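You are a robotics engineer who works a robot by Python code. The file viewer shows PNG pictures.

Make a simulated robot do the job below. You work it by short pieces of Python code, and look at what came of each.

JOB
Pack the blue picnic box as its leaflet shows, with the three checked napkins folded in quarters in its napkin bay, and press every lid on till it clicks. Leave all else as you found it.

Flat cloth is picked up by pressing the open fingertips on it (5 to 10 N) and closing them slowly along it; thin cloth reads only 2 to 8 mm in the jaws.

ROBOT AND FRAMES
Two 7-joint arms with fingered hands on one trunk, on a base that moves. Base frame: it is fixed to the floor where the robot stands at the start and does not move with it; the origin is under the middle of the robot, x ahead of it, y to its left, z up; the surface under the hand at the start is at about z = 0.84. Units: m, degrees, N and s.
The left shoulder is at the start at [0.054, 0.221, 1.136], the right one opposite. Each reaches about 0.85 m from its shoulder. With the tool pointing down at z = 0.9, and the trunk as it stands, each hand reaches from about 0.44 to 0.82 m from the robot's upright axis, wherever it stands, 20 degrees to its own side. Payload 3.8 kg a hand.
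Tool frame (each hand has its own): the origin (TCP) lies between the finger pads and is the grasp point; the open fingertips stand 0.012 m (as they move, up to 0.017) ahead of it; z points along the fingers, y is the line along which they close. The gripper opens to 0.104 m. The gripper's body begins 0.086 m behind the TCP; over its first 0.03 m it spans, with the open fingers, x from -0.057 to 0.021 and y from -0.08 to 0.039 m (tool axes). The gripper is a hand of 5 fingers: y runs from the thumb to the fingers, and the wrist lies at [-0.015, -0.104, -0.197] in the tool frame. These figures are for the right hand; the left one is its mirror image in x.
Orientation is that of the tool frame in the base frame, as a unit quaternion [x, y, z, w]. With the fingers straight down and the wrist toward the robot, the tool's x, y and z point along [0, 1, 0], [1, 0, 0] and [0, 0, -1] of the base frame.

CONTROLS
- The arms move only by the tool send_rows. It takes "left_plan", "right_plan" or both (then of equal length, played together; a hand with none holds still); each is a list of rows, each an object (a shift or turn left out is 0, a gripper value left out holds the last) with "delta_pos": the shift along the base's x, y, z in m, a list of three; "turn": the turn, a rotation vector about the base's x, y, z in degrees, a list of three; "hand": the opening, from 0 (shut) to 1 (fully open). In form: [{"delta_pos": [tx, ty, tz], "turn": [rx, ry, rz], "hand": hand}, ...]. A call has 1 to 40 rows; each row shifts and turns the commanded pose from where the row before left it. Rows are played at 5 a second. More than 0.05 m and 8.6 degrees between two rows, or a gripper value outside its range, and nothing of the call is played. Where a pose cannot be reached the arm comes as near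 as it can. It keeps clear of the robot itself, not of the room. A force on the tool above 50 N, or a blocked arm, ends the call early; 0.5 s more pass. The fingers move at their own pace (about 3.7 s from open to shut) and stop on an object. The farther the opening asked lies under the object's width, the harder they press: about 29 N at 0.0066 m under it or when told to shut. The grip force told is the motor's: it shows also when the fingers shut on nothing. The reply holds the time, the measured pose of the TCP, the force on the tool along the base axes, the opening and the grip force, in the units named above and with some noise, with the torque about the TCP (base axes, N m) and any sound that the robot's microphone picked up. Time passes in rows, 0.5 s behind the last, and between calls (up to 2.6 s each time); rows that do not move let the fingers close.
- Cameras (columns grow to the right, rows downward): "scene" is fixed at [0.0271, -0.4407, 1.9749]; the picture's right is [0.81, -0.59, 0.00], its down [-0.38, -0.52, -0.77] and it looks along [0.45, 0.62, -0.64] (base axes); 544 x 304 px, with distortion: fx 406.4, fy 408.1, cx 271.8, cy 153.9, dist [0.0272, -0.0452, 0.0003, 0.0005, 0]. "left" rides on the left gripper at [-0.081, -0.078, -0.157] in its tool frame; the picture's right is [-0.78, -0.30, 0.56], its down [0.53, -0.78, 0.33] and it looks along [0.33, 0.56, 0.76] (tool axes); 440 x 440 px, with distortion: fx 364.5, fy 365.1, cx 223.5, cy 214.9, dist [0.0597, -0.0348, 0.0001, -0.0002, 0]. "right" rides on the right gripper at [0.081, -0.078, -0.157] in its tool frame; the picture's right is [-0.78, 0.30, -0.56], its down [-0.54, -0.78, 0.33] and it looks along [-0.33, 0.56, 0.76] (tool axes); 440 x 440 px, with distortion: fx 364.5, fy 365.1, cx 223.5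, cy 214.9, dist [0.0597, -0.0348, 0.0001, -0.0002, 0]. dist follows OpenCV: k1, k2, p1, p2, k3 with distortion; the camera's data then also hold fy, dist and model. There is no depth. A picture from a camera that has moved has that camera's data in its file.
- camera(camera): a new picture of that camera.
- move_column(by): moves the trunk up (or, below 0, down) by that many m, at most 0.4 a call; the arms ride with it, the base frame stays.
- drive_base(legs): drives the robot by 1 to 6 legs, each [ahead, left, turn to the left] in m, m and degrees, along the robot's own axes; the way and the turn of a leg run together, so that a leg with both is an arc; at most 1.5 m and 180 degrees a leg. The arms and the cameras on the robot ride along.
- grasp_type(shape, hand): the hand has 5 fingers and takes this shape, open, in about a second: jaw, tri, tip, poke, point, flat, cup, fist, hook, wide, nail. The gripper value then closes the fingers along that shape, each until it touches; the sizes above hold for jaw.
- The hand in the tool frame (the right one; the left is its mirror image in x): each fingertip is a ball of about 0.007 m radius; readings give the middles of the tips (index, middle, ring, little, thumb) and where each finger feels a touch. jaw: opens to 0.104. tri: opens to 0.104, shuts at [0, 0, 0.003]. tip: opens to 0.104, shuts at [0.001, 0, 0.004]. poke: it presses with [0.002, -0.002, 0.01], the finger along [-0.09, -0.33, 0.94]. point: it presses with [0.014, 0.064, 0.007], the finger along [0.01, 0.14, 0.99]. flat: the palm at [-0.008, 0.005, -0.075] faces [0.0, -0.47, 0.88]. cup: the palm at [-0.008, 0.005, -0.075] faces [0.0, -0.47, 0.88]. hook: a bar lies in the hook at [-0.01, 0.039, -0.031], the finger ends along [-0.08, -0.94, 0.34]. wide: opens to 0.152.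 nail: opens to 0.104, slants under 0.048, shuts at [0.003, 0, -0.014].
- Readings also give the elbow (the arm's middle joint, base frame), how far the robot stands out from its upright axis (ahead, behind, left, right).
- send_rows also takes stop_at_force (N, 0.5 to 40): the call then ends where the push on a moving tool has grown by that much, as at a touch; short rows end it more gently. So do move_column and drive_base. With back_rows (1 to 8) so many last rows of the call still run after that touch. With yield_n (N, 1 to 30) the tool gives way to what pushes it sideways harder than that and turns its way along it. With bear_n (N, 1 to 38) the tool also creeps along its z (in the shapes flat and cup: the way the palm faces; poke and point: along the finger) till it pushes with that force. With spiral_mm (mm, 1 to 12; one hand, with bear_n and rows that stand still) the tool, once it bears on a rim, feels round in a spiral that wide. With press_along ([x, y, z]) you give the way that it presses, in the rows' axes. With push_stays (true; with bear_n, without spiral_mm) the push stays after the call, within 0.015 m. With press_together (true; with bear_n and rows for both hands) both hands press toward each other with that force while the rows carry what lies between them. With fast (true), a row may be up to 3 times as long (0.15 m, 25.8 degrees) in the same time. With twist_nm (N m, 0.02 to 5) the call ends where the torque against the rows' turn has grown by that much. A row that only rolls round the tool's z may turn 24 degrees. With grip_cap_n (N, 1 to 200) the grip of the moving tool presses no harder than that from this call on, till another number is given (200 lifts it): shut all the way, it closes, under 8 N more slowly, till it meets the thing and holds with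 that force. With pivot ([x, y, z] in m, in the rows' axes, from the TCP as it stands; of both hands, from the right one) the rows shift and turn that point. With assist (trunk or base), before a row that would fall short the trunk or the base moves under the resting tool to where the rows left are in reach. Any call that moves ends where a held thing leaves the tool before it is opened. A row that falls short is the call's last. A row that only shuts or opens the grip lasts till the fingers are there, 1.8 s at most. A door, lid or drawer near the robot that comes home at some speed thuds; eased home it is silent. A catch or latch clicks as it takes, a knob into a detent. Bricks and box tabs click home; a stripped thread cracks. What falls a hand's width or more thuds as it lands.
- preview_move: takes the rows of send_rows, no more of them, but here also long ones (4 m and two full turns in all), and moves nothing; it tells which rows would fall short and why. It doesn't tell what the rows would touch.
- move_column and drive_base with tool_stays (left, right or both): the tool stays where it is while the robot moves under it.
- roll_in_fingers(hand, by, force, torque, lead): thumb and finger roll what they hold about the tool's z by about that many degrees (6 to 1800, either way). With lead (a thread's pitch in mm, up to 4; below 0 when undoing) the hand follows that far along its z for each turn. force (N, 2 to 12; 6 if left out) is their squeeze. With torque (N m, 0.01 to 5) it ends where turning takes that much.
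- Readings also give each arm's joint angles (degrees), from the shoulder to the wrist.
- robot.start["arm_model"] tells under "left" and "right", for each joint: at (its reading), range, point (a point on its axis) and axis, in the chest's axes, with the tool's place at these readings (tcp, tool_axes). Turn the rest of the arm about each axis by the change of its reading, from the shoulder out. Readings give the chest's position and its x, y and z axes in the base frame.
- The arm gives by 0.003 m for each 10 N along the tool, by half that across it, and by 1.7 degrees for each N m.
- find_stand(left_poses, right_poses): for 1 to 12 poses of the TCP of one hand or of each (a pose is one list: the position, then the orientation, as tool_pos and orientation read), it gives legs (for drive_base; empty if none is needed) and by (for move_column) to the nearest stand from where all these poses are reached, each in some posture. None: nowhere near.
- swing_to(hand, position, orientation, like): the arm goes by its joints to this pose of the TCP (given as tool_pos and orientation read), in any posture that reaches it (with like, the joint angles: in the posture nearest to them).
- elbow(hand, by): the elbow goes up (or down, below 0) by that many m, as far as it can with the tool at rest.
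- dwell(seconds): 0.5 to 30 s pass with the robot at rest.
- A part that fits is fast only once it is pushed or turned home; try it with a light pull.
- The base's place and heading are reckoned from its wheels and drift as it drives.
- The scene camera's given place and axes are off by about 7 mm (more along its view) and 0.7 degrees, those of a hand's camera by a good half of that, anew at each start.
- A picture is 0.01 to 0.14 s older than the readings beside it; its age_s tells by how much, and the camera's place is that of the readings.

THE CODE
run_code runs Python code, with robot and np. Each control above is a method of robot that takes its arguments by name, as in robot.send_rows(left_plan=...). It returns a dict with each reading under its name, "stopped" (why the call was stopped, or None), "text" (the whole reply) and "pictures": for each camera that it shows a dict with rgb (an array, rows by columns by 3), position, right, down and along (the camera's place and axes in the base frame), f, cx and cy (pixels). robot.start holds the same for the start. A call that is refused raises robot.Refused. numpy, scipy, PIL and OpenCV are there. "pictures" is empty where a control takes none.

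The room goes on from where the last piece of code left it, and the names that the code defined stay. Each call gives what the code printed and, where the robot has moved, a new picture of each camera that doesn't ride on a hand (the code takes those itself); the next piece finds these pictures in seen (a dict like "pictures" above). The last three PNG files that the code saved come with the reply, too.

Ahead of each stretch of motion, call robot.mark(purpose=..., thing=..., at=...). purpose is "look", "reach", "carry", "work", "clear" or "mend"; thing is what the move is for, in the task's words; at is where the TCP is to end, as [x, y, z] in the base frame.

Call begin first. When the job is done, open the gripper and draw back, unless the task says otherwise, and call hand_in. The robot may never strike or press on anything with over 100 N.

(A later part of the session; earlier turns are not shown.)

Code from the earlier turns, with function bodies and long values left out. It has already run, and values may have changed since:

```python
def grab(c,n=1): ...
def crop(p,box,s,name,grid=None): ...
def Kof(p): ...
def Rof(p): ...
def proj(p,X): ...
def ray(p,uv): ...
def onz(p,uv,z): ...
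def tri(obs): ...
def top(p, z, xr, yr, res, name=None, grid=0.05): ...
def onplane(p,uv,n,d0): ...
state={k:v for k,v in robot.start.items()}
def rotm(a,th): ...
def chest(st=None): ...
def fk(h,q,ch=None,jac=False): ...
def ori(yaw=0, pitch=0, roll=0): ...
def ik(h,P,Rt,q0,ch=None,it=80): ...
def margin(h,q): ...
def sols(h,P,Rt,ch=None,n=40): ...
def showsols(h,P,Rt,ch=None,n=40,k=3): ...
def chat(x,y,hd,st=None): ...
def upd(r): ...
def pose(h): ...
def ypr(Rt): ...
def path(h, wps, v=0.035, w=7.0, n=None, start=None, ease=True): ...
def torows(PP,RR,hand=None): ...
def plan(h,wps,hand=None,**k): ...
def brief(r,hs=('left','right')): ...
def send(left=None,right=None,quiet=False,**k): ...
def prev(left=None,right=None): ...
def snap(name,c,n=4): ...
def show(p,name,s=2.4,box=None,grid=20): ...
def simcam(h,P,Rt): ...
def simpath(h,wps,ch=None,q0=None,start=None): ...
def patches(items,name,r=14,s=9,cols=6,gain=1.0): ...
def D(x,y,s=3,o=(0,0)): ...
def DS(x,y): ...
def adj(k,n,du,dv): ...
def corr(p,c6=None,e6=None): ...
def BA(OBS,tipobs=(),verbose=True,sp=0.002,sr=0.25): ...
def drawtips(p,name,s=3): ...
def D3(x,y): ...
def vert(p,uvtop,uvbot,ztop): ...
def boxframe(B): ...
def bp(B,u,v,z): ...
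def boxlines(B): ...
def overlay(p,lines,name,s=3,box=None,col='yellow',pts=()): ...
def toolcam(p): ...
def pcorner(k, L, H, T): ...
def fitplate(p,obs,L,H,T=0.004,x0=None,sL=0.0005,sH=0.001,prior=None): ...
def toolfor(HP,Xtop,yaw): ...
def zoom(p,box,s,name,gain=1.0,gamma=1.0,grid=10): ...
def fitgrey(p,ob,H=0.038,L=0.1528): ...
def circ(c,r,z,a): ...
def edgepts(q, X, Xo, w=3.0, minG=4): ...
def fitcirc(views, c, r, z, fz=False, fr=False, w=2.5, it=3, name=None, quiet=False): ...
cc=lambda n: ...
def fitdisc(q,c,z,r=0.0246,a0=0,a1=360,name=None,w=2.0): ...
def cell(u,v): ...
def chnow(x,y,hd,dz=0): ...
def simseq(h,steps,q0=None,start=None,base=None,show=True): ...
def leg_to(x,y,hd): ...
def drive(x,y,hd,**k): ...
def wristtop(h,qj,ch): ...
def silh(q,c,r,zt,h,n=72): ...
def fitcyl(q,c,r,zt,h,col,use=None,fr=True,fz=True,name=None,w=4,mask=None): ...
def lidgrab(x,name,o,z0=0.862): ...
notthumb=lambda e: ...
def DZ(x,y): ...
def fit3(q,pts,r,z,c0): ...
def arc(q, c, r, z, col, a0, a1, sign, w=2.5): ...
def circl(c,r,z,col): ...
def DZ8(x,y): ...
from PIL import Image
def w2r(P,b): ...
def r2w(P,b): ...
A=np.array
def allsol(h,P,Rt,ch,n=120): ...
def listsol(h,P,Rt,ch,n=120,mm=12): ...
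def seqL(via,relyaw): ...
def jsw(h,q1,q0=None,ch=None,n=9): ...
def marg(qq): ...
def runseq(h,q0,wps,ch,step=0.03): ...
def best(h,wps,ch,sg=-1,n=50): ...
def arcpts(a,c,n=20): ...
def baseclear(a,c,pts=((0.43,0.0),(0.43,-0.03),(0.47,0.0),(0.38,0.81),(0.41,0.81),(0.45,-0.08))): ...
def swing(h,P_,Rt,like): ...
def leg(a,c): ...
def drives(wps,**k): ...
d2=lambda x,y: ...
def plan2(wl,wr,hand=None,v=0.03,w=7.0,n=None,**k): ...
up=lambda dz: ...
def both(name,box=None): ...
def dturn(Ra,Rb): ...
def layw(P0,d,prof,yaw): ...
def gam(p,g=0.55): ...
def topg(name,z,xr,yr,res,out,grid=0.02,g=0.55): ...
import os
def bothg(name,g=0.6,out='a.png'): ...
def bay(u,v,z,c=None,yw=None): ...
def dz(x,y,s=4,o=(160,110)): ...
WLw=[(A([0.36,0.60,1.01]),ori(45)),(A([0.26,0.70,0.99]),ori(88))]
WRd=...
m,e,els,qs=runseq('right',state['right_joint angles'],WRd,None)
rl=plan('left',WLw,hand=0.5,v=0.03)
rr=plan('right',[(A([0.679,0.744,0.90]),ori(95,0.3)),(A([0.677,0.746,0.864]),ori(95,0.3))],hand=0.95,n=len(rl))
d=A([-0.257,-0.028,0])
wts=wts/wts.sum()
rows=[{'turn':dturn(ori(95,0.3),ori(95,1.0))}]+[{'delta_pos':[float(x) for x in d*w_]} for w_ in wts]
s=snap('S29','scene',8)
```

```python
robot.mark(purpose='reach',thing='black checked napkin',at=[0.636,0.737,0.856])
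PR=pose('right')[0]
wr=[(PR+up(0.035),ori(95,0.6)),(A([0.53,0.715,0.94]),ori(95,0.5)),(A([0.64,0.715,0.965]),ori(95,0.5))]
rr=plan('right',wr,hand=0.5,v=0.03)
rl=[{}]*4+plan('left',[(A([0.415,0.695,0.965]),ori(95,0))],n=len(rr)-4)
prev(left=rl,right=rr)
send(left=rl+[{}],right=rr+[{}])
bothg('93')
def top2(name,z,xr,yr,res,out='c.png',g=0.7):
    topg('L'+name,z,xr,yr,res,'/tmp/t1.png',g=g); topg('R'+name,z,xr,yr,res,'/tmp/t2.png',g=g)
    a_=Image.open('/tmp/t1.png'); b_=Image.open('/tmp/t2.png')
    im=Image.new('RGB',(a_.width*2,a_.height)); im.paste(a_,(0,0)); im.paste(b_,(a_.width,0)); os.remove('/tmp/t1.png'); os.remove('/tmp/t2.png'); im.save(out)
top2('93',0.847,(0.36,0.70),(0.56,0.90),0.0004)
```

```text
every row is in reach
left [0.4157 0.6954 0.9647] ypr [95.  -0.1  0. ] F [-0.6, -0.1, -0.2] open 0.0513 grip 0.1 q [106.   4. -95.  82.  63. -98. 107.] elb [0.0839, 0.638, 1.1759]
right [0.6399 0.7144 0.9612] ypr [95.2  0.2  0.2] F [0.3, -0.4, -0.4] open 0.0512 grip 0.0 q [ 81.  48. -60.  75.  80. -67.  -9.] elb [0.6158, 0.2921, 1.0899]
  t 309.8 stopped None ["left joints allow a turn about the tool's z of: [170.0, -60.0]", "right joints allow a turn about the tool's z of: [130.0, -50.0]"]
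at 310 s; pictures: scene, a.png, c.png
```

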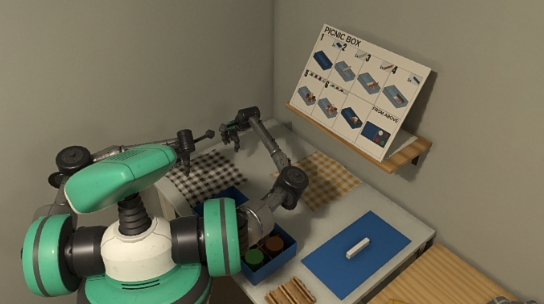

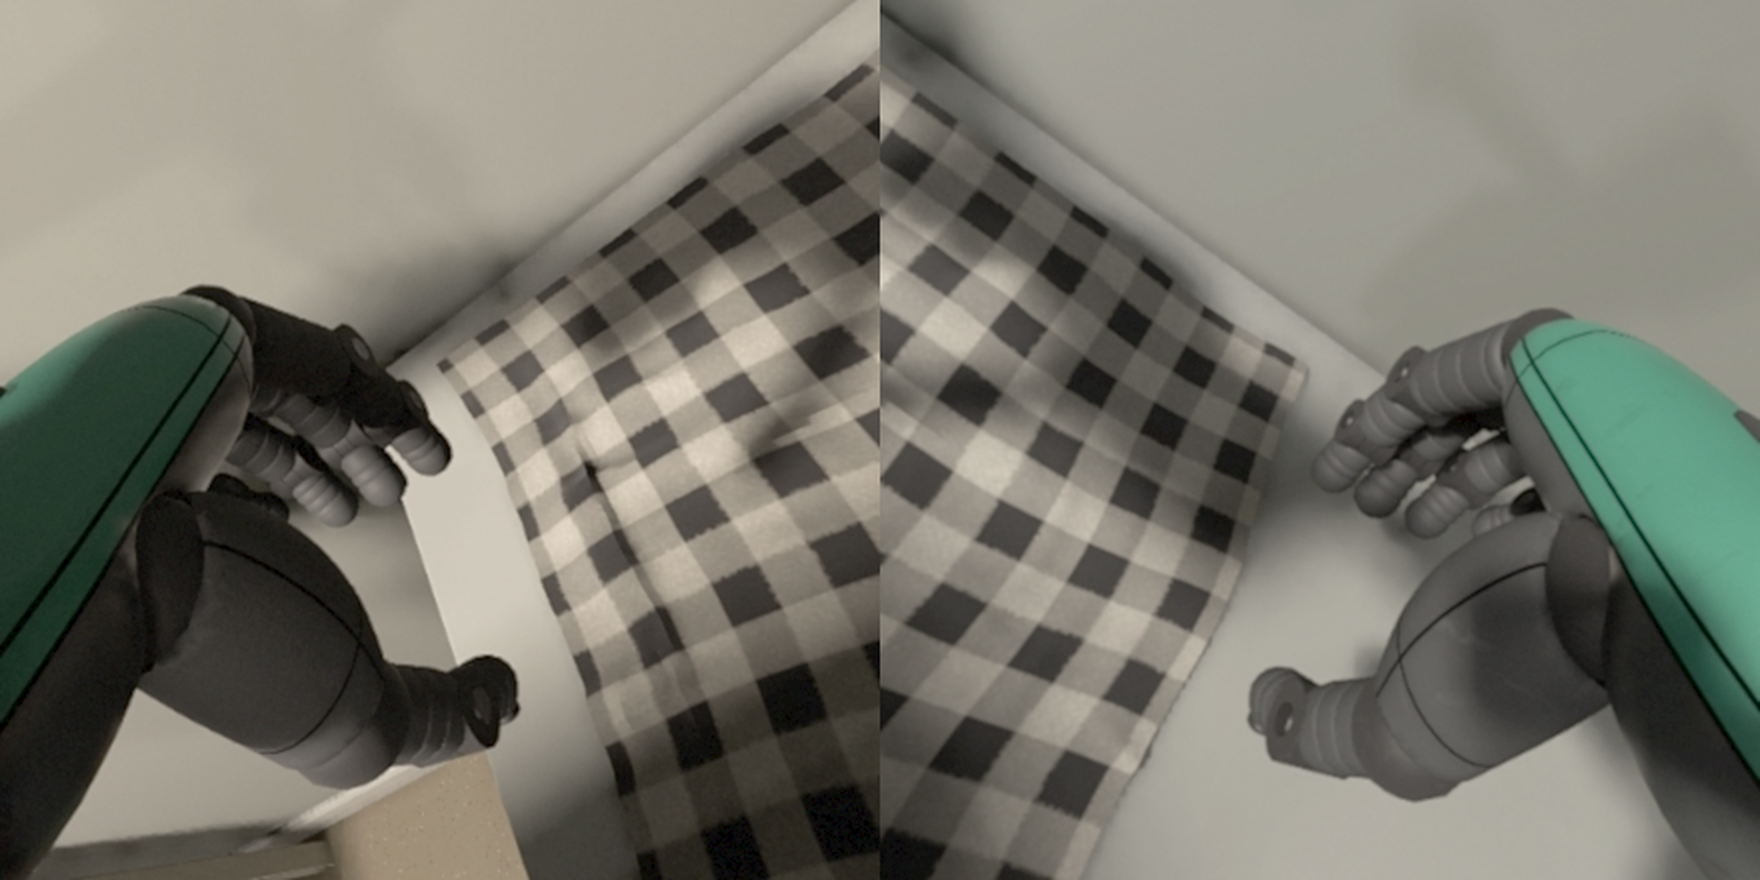

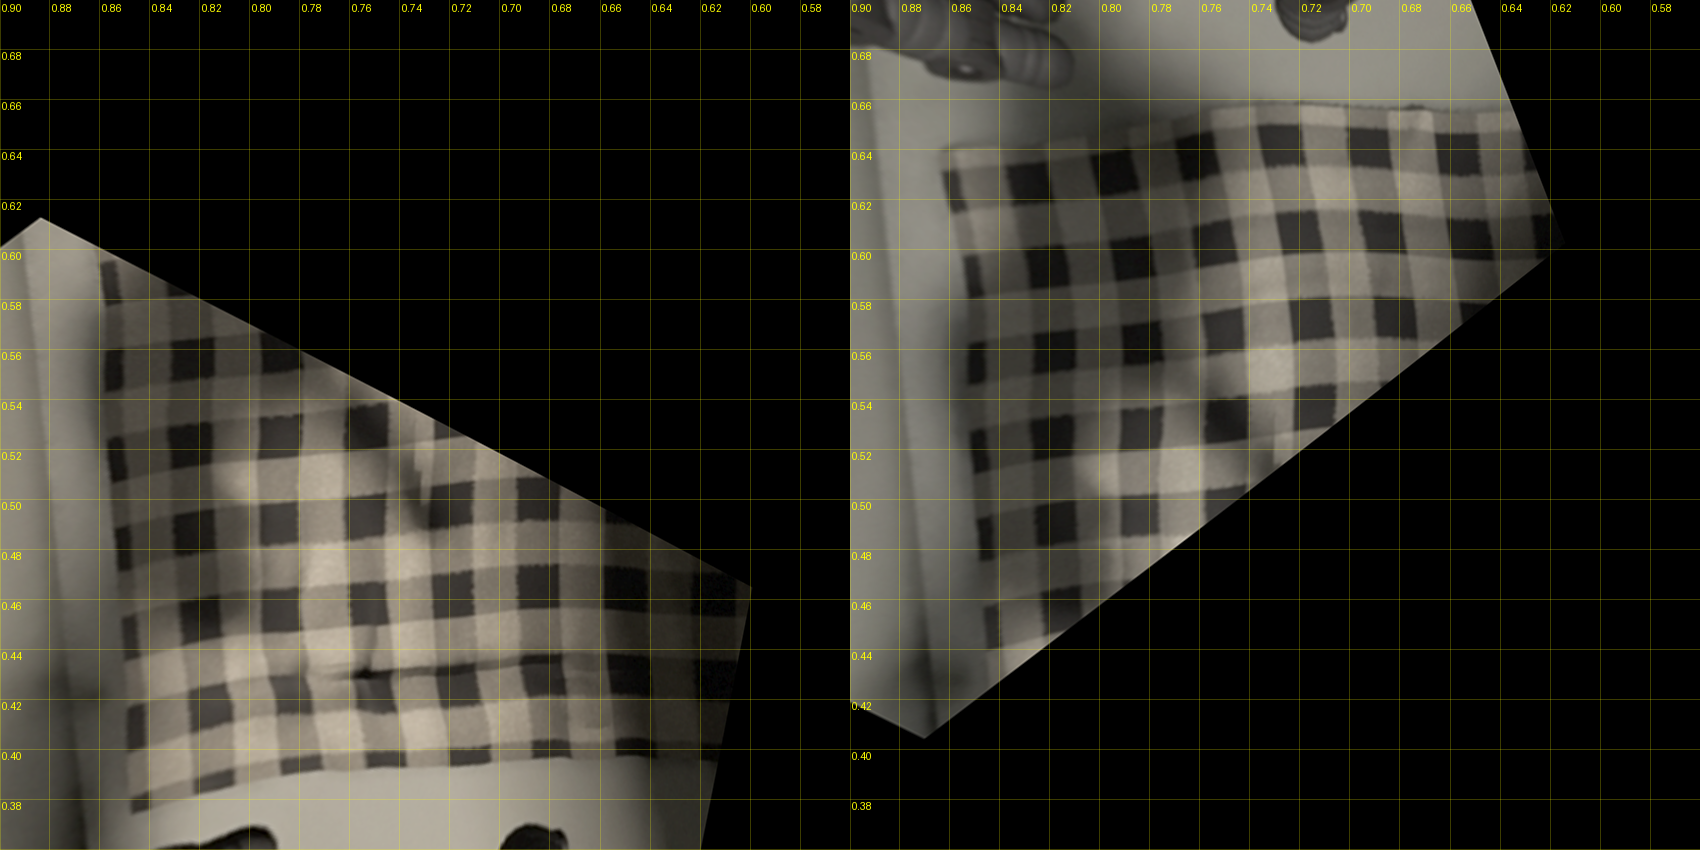

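```python
PL=A([0.416,0.721,0.857]);PR=A([0.635,0.735,0.857])
oL=ori(93.7,0.4); oR=ori(93.7,0.7)
rl,rr=plan2([(PL+up(0.035),oL),(PL+up(0.006),oL)],[(PR+up(0.035),oR),(PR+up(0.002),oR)],v=0.022)
send(left=rl,right=rr)
robot.mark(purpose='work',thing='black checked napkin',at=list(map(float,PL)))
send(left=[{}]*5,right=[{}]*5,bear_n=7,grip_cap_n=25)
print(state['left_ft_torque'],state['right_ft_torque'])
rl=[{'hand':0.0},{}]
send(left=rl,right=rl,bear_n=7)
print(state['left_fingertips'],state['right_fingertips'])
bothg('94')
```

```text
left [0.4155 0.7202 0.8627] ypr [93.6  0.5  0.2] F [-0.2, -0.2, 0.3] open 0.0513 grip 0.0 q [  98.    3. -102.   78.   56.  -88.  108.] elb [0.086, 0.6389, 1.128]
right [0.6349 0.7349 0.859 ] ypr [93.7  0.8 -0.4] F [0.2, -0.4, -0.3] open 0.0512 grip 0.1 q [ 74.  43. -64.  69.  76. -54. -10.] elb [0.6029, 0.3042, 1.055]
  t 311.7 stopped None ["left joints allow a turn about the tool's z of: [150.0, -50.0]", "right joints allow a turn about the tool's z of: [120.0, -40.0]"]
left [0.4154 0.7197 0.8549] ypr [93.6  0.3 -0. ] F [-0.1, -0.1, 7.2] open 0.0517 grip 0.0 q [  97.    3. -103.   77.   55.  -88.  108.] elb [0.0868, 0.6381, 1.123]
right [0.6342 0.735  0.8545] ypr [93.7  0.8 -0.5] F [0.2, -0.3, 6.7] open 0.0517 grip 0.0 q [ 74.  43. -64.  69.  76. -54. -10.] elb [0.6021, 0.305, 1.0529]
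  t 312.9 stopped None ['left_mean force: [-0.22, -0.13, 2.05]', 'left_touch: [-, -, -, -, [-0.0042, -0.0377, 0.0123]]', 'right_mean force: [0.21, -0.62, 3.48]', "left joints allow a turn about the tool's z of: [150.0, -50.0]", "right joints allow a turn about the tool's z of: [120.0, -40.0]"]
[-0.14, -0.02, 0.02] [-0.15, 0.05, 0.01]
left [0.4155 0.7199 0.8567] ypr [93.6  0.7 -0.1] F [-0.3, 0.1, 7.4] open 0.0 grip 25.1 q [  97.    3. -102.   77.   55.  -88.  108.] elb [0.0868, 0.6381, 1.123]
right [0.6343 0.7351 0.8546] ypr [93.6  1.  -0.4] F [0.3, -1.6, 6.5] open 0.0 grip 25.0 q [ 74.  43. -64.  69.  76. -54. -10.] elb [0.6021, 0.305, 1.0529]
  t 316.4 stopped None ['left_mean force: [0.43, 0.1, 7.12]', 'right_mean force: [0.04, -1.9, 6.83]', 'right_touch: [-, -, -, -, [0.0033, -0.0123, 0.0122]]', "left joints allow a turn about the tool's z of: [150.0, -50.0]", "right joints allow a turn about the tool's z of: [120.0, -40.0]"]
[[-0.0058, 0.0029, 0.0045], [0.0074, 0.0016, 0.0053], [0.0273, 0.0003, 0.0009], [0.0419, 0.0021, -0.0126], [-0.0002, -0.0115, 0.0045]] [[0.0064, 0.0017, 0.0041], [-0.0113, 0.002, 0.004], [-0.0264, -0.0002, 0.0011], [-0.0434, 0.0024, -0.0114], [0.0004, -0.0075, 0.0034]]
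at 317 s; pictures: scene, a.png
```

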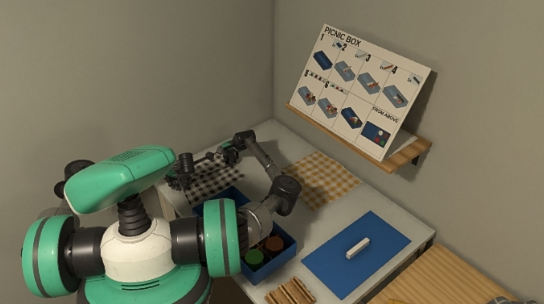

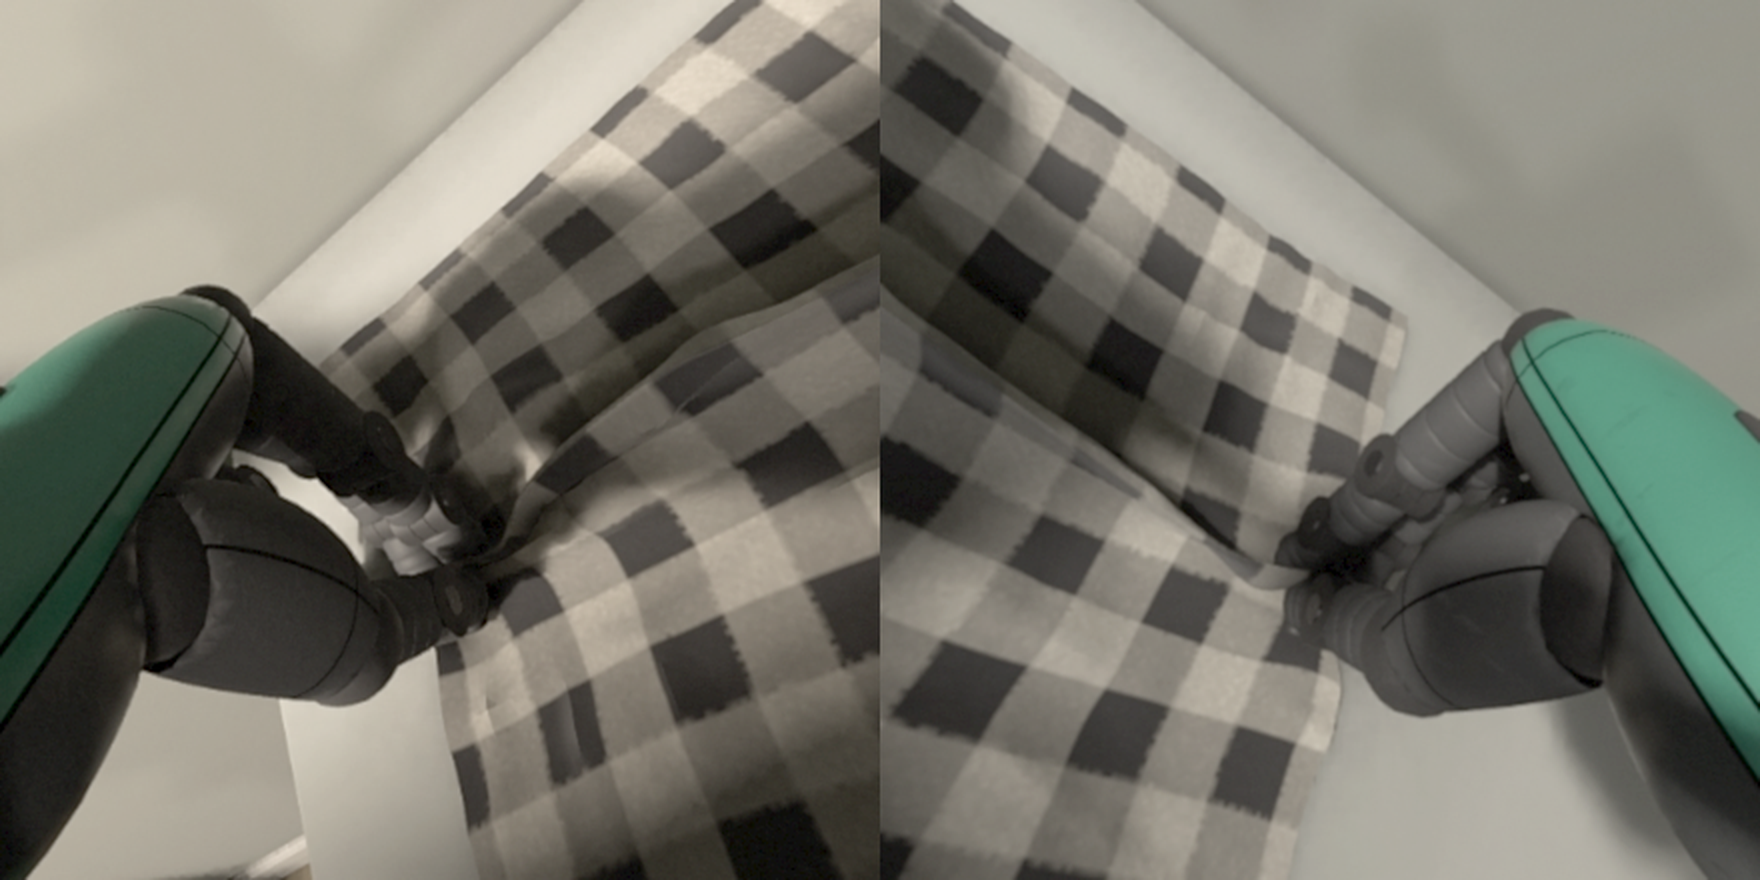

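```python
PL=pose('left')[0];PR=pose('right')[0]
ex=A([np.cos(np.radians(3.7)),np.sin(np.radians(3.7)),0]); ey=A([-ex[1],ex[0],0])
o=ori(93.7,0.3)
def liftw(P0,sx): return [(P0+up(0.07)+sx*0.0015*ex+0.004*ey,o),(P0+up(0.138)+sx*0.0015*ex+0.06*ey,o)]
rl,rr=plan2(liftw(PL,1),liftw(PR,-1),v=0.017)
prev(left=rl,right=rr)
robot.mark(purpose='work',thing='black checked napkin',at=[0.413,0.78,0.995])
send(left=rl+[{}],right=rr+[{}])
bothg('95')
s=snap('S30','scene',8)
zoom(s,(140,100,300,240),7,'b.png',gain=1.3,grid=20)
```

```text
every row is in reach
left [0.4132 0.7812 0.9909] ypr [93.9  0.1  0.3] F [-0.2, -0.3, -0.1] open 0.0 grip 24.8 q [107.   5. -93.  68.  62. -92.  92.] elb [0.079, 0.64, 1.18]
right [0.6292 0.795  0.9875] ypr [93.7 -0.2  0. ] F [0.4, -0.4, -0.4] open 0.0 grip 25.0 q [ 91.  28. -60.  48.  76. -68. -14.] elb [0.5671, 0.3809, 1.1171]
  t 319.4 stopped None ["left joints allow a turn about the tool's z of: [130.0, -40.0]", "right joints allow a turn about the tool's z of: [90.0, -20.0]"]
at 321 s; pictures: scene, a.png, b.png
```

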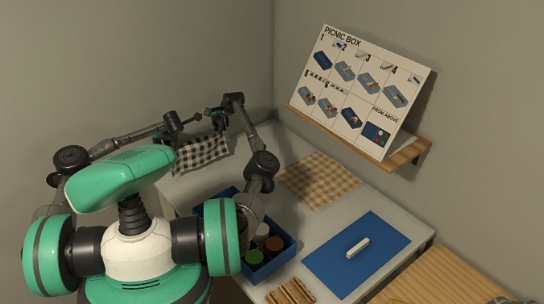

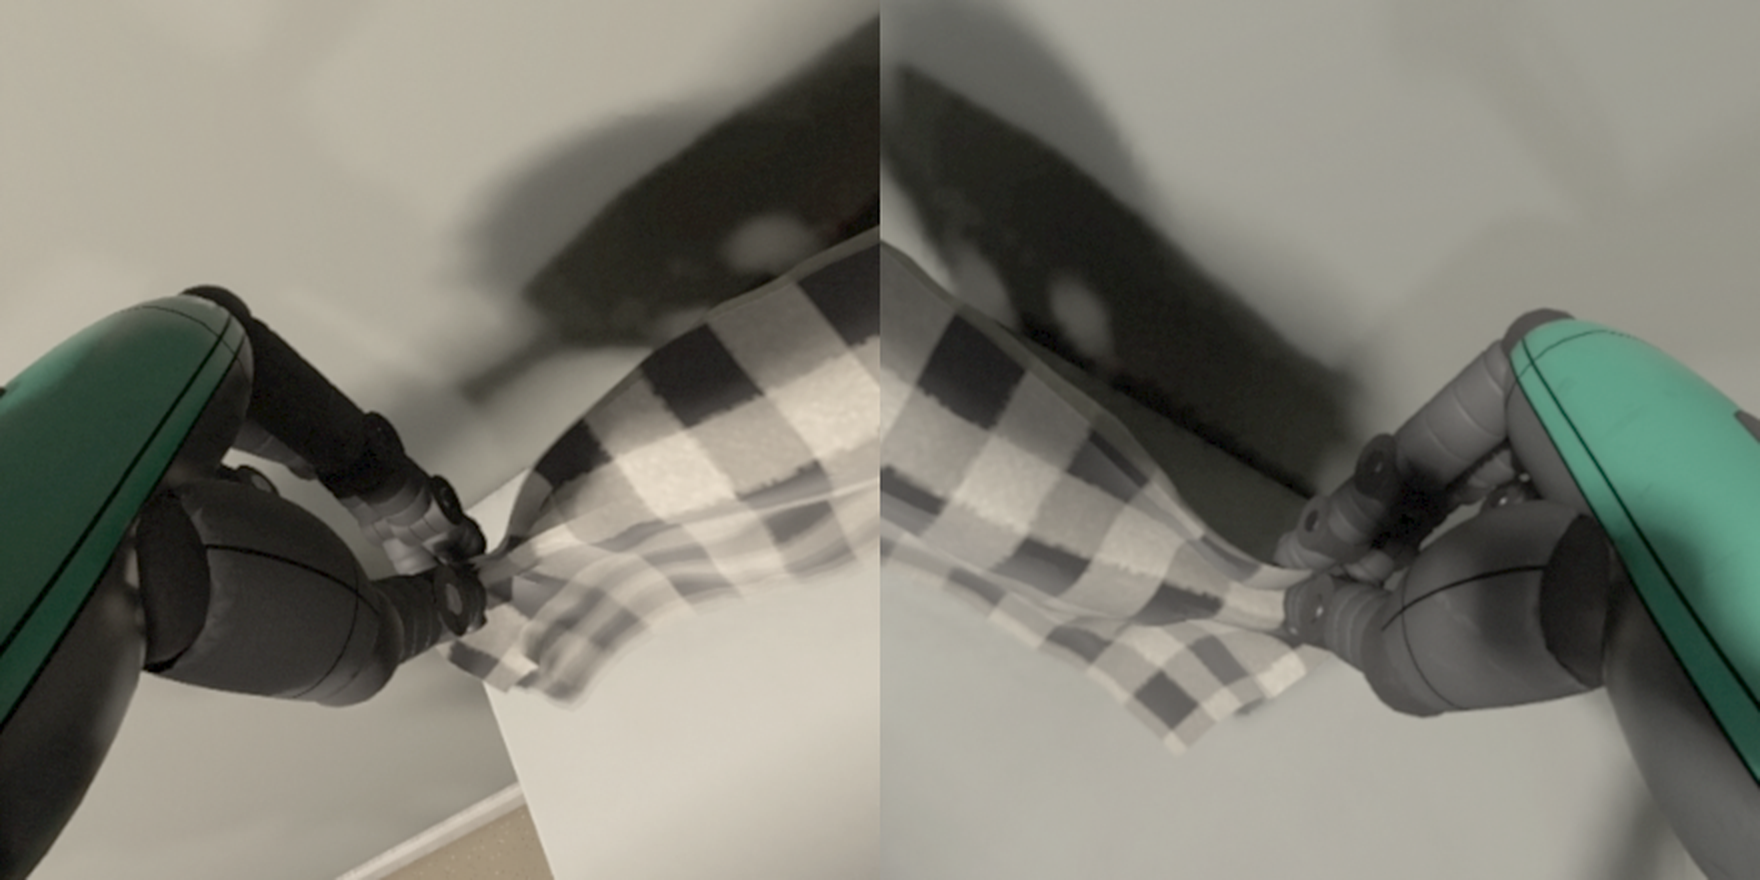

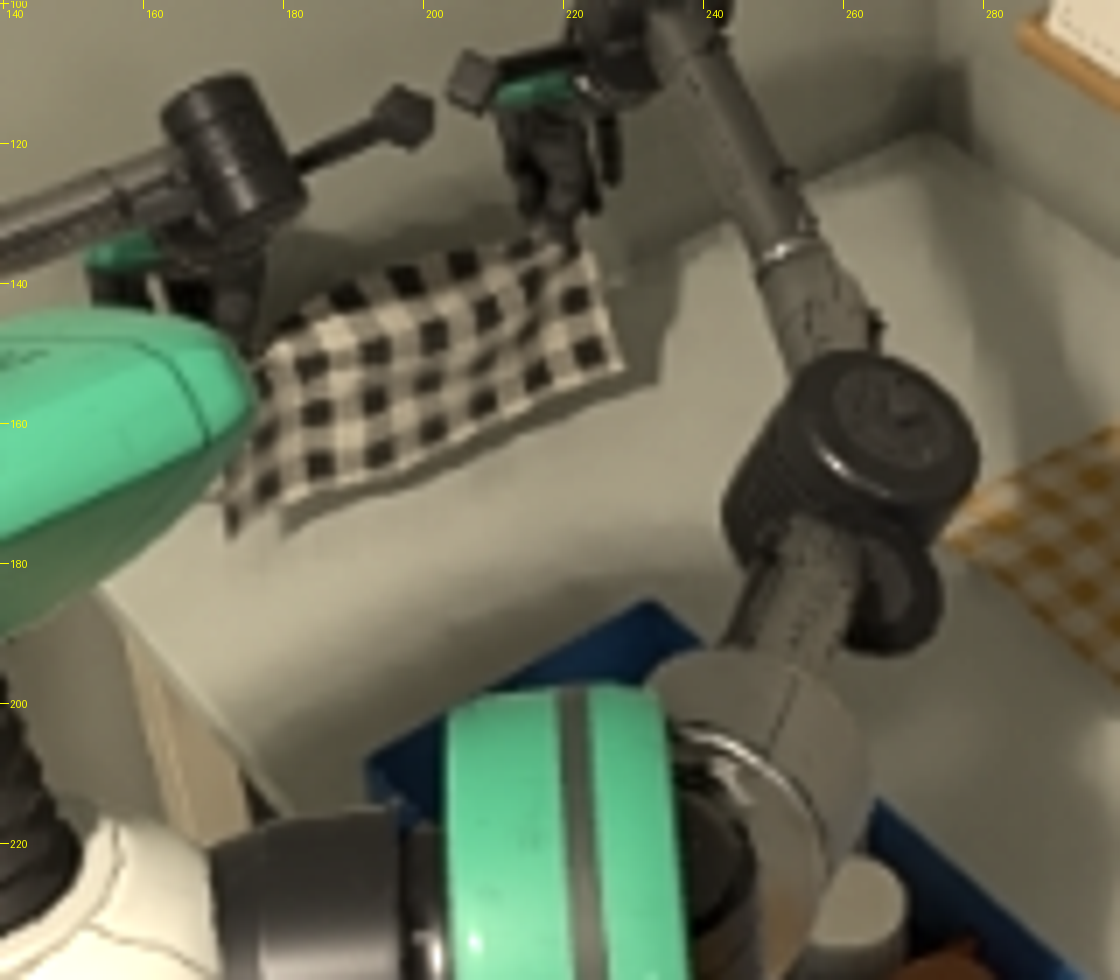

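```python
PL=pose('left')[0];PR=pose('right')[0]
prof=[(0.012,0.968,0),(0.055,0.938,4),(0.10,0.902,8),(0.135,0.877,11),(0.152,0.868,12)]
rl,rr=plan2(layw(PL,-ey,prof,93.7),layw(PR+up(0),-ey,[(a_,b_-0.002,c_) for a_,b_,c_ in prof],93.7),v=0.016)
prev(left=rl,right=rr)
robot.mark(purpose='work',thing='black checked napkin',at=[0.423,0.63,0.868])
send(left=rl,right=rr)
bothg('96',out='b.png')
PL=pose('left')[0];PR=pose('right')[0]
robot.mark(purpose='clear',thing='black checked napkin',at=[0.423,0.645,0.955])
send(left=[{'hand':0.3},{}],right=[{'hand':0.3},{}])
rl,rr=plan2([(PL+up(0.035),ori(93.5,10)),(PL+up(0.085)+0.015*ey,ori(88,3))],[(PR+up(0.035),ori(93.5,10)),(PR+up(0.085)+0.015*ey+0.01*ex,ori(93.5,3))],v=0.018)
send(left=rl,right=rr)
bothg('97')
top2('97',0.851,(0.36,0.70),(0.56,0.80),0.0004)
```

```text
every row is in reach
left [0.4234 0.6291 0.8679] ypr [93.7 11.8 -0.2] F [-0.2, -0.2, 0.1] open 0.0 grip 24.9 q [  90.   -4.  -99.   87.   40. -107.  119.] elb [0.1179, 0.6141, 1.092]
right [0.6395 0.6442 0.8658] ypr [93.6 11.8  0.2] F [-0.6, -0.3, 0.2] open 0.0 grip 24.5 q [ 58.  68. -58.  96.  81. -38.  -7.] elb [0.63, 0.1759, 1.0668]
  t 324.9 stopped None ["left joints allow a turn about the tool's z of: [210.0, -50.0]", "right joints allow a turn about the tool's z of: [180.0, -150.0]"]
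left [0.4233 0.6292 0.8679] ypr [93.7 11.8 -0.2] F [-0.4, -0.3, 0.2] open 0.0321 grip 0.0 q [  90.   -4.  -99.   87.   40. -107.  119.] elb [0.1179, 0.6141, 1.092]
right [0.6396 0.6438 0.8656] ypr [93.6 11.8  0.1] F [-0.3, -0.4, -0.3] open 0.0315 grip 0.1 q [ 58.  68. -58.  96.  81. -38.  -7.] elb [0.63, 0.1759, 1.0668]
  t 326.2 stopped None ['left_mean force: [-0.28, -0.25, 0.24]', 'right_mean force: [-0.42, -0.39, -0.17]', "left joints allow a turn about the tool's z of: [210.0, -50.0]", "right joints allow a turn about the tool's z of: [180.0, -150.0]"]
left [0.4222 0.6448 0.9533] ypr [87.9  3.3 -0.1] F [-0.2, -0.4, -0.2] open 0.0321 grip 0.1 q [  99.    2.  -90.   91.   52. -104.  107.] elb [0.091, 0.6357, 1.143]
right [0.6483 0.6595 0.9507] ypr [93.8  3.2  0.2] F [0.2, -0.6, -0.4] open 0.0316 grip 0.1 q [ 73.  60. -55.  90.  82. -62.  -6.] elb [0.6321, 0.224, 1.0831]
  t 328.0 stopped None ["left joints allow a turn about the tool's z of: [190.0, -70.0]", "right joints allow a turn about the tool's z of: [170.0, -80.0]"]
at 328 s; pictures: scene, b.png, a.png, c.png
```

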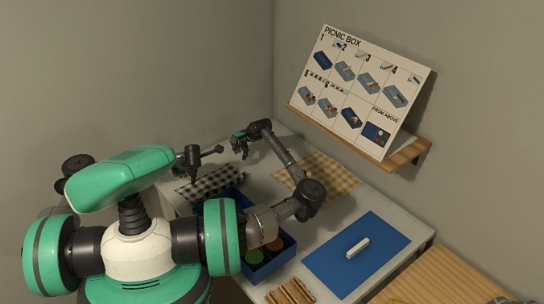

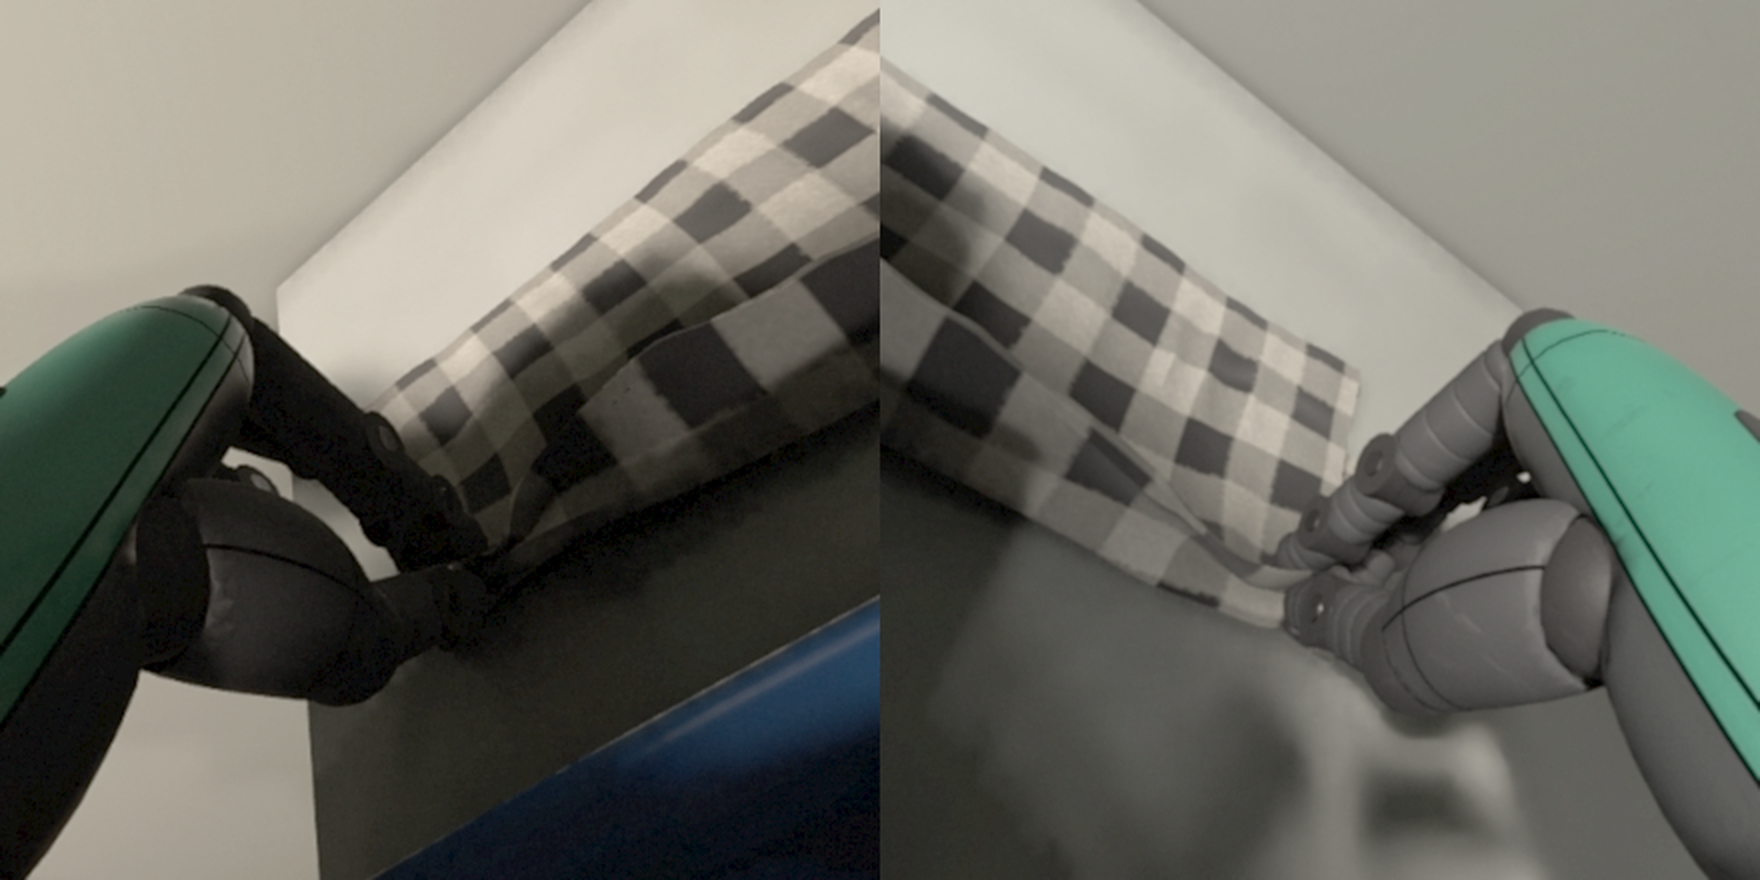

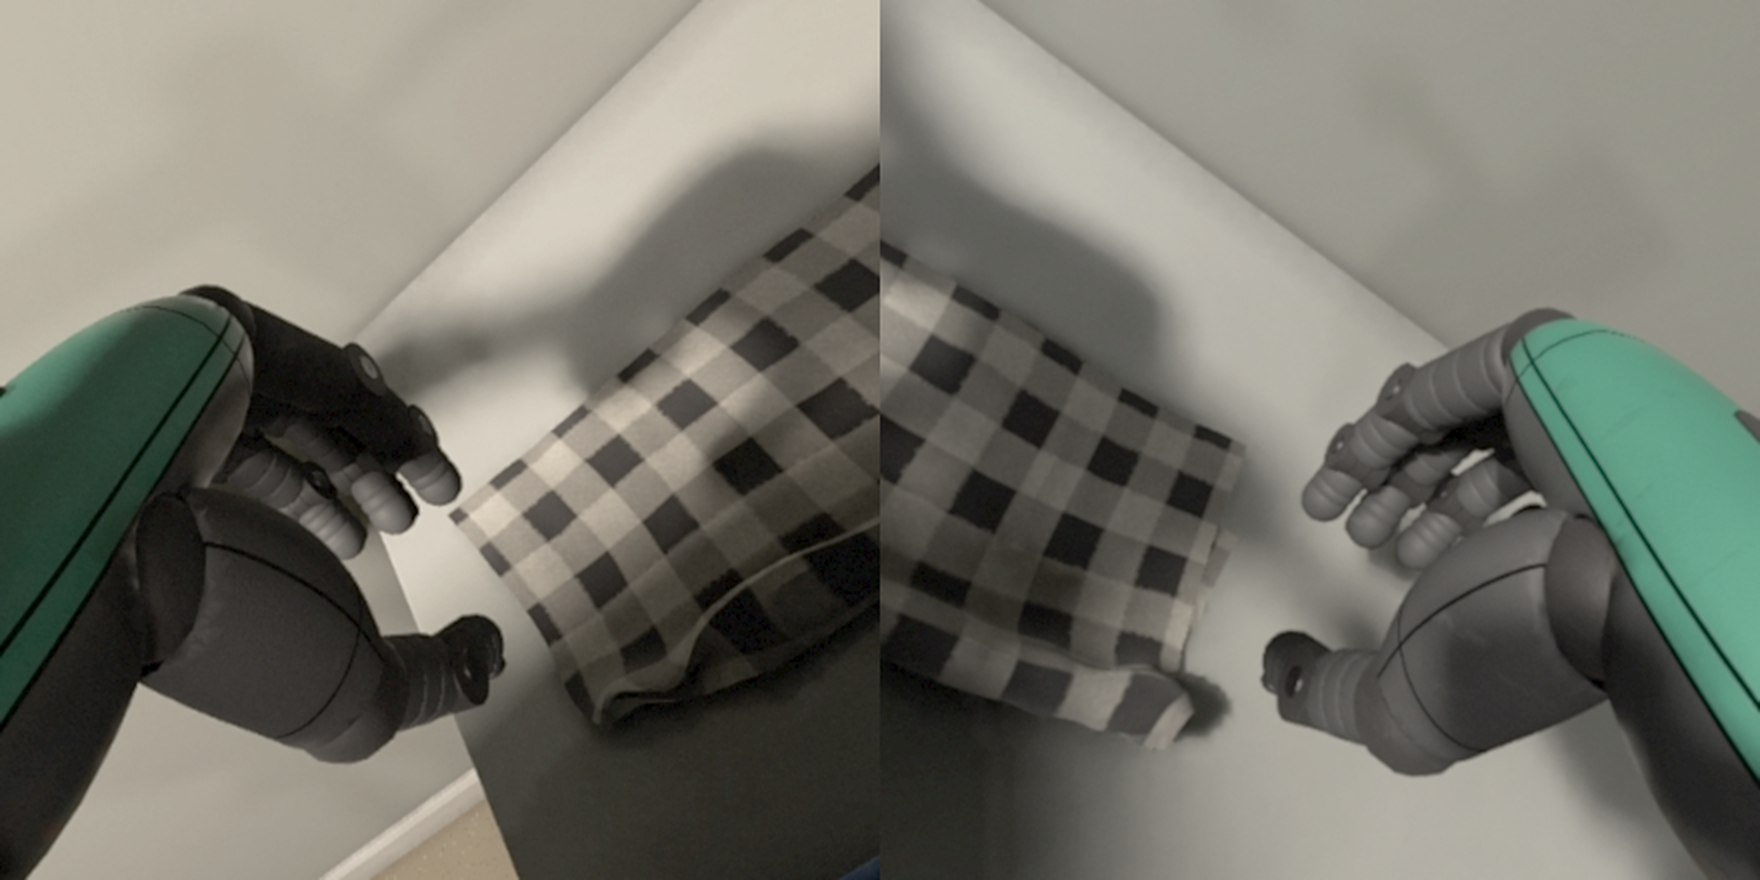

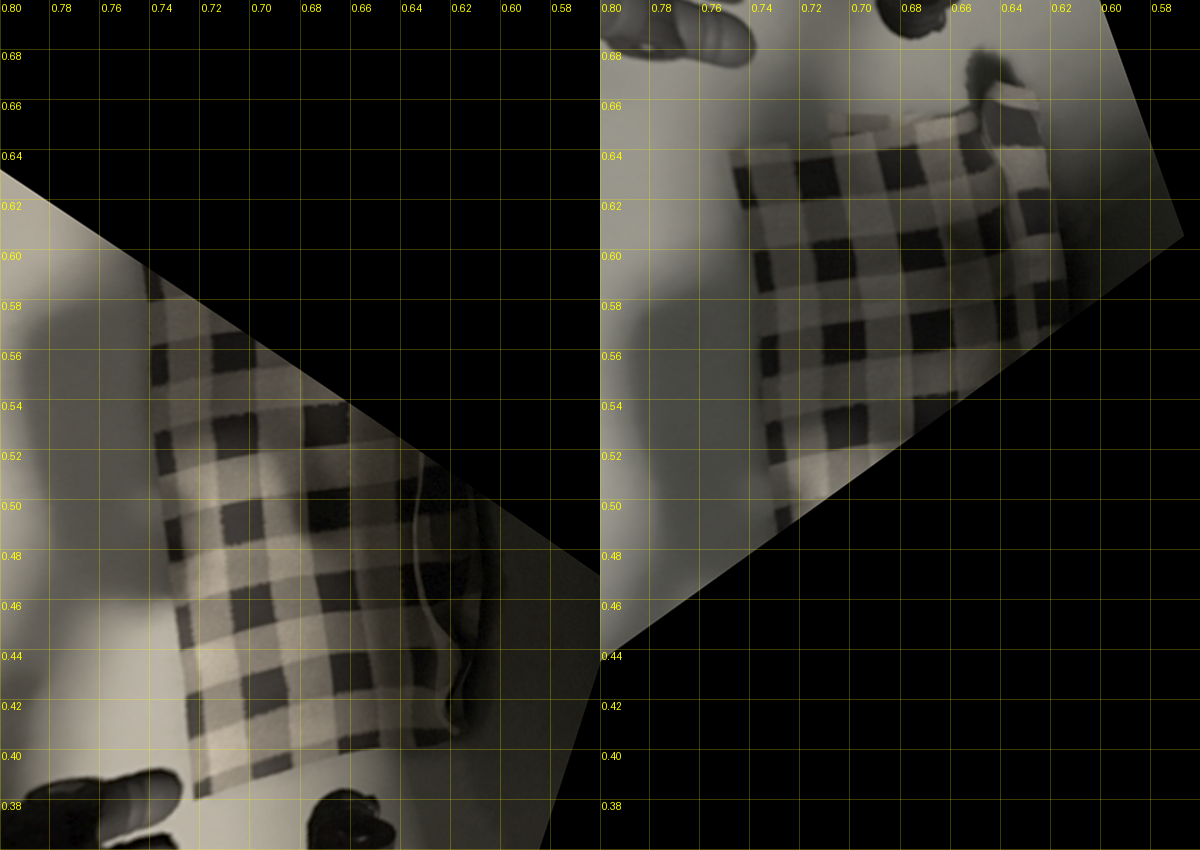

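```python
zoom(gam(cc('L97'),0.45),(220,200,440,400),5,'a.png',gain=1.25,grid=20)
zoom(gam(cc('R97'),0.5),(0,190,220,400),5,'b.png',gain=1.25,grid=20)
s=snap('S31','scene',12)
zoom(s,(165,150,265,215),12,'c.png',gain=1.7,grid=20)
```

```text
at 328 s; pictures: a.png, b.png, c.png
```

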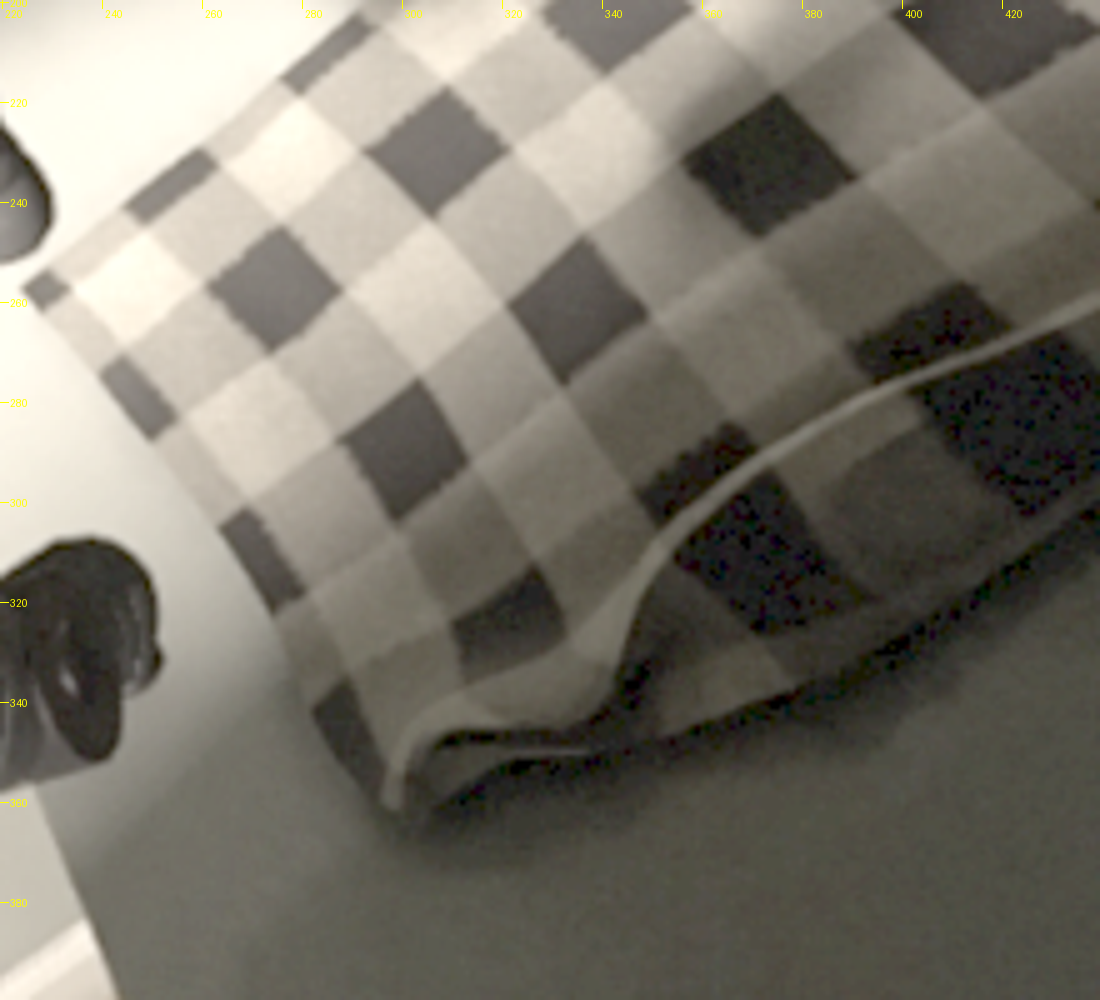

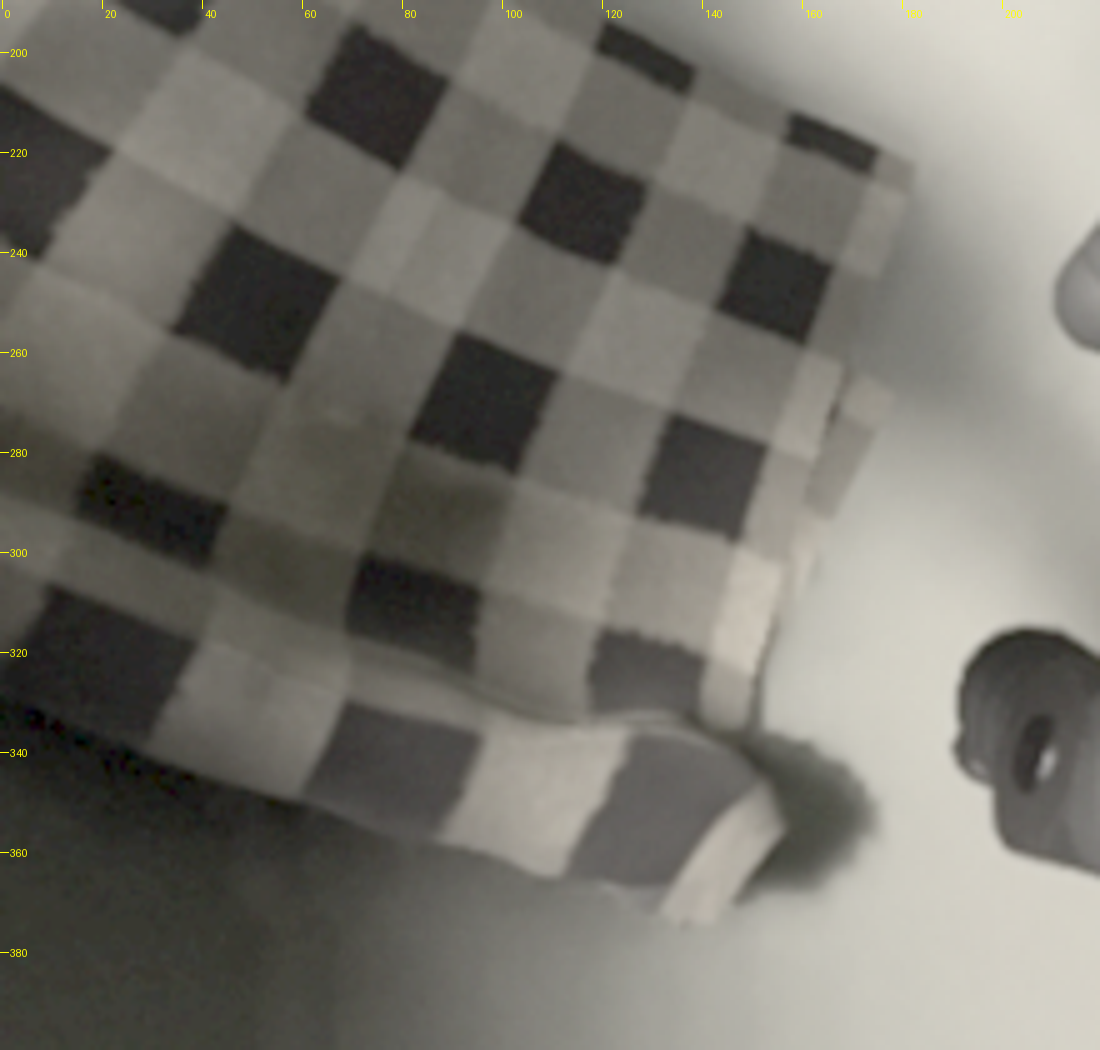

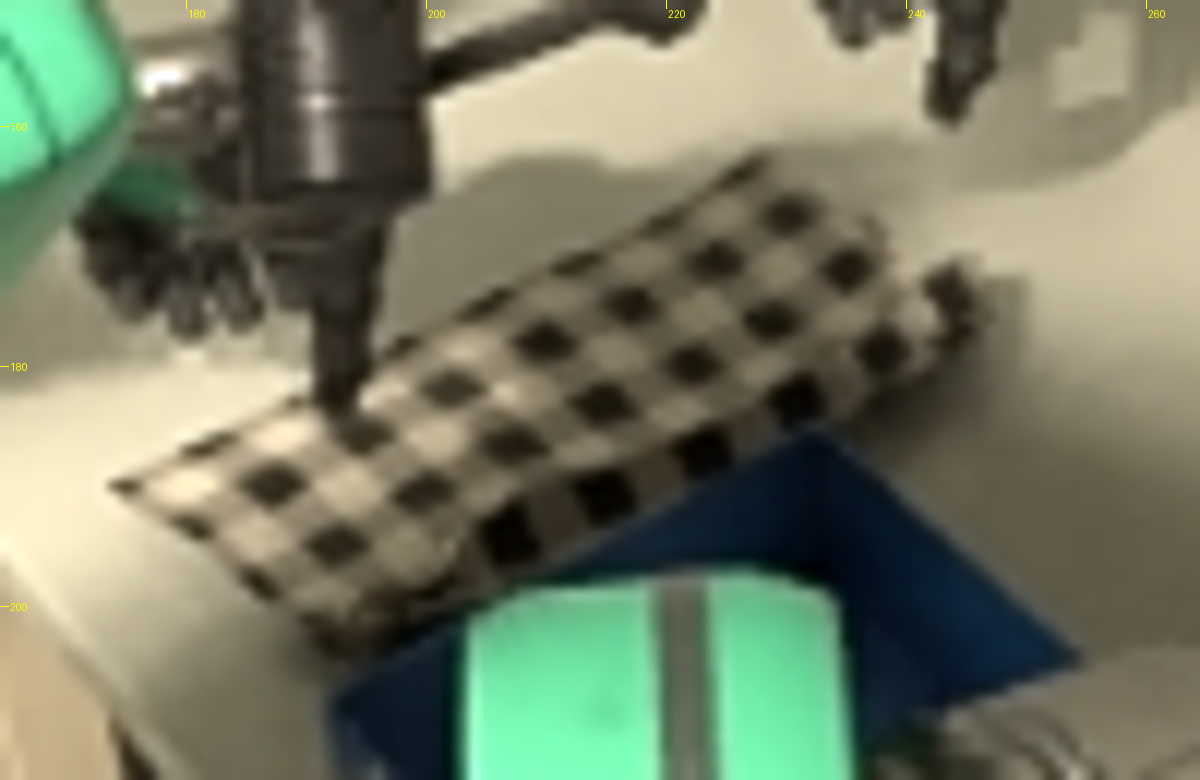

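```python
PL=A([0.425,0.621,0.861]);PR=A([0.637,0.632,0.860])
o=ori(93,0.5)
robot.mark(purpose='mend',thing='black checked napkin',at=list(map(float,PL)))
rl,rr=plan2([(PL+up(0.04),o),(PL,o)],[(PR+up(0.04),o),(PR,o)],hand=0.38,v=0.018)
prev(left=rl,right=rr)
send(left=rl+[{}],right=rr+[{}])
bothg('98',out='b.png',g=0.5)
```

```text
every row is in reach
left [0.4255 0.6204 0.8608] ypr [92.7  0.2 -0. ] F [0.0, 0.1, 0.1] open 0.0388 grip 0.0 q [  91.   -2.  -96.   87.   49. -101.  116.] elb [0.1061, 0.624, 1.0962]
right [0.6372 0.6324 0.8593] ypr [93.1  0.6 -0.1] F [0.4, -0.5, -0.5] open 0.0386 grip 0.0 q [ 64.  64. -60.  94.  78. -52.  -3.] elb [0.6311, 0.1991, 1.0669]
  t 330.2 stopped None ["left joints allow a turn about the tool's z of: [190.0, -60.0]", "right joints allow a turn about the tool's z of: [190.0, -100.0]"]
at 330 s; pictures: scene, b.png
```

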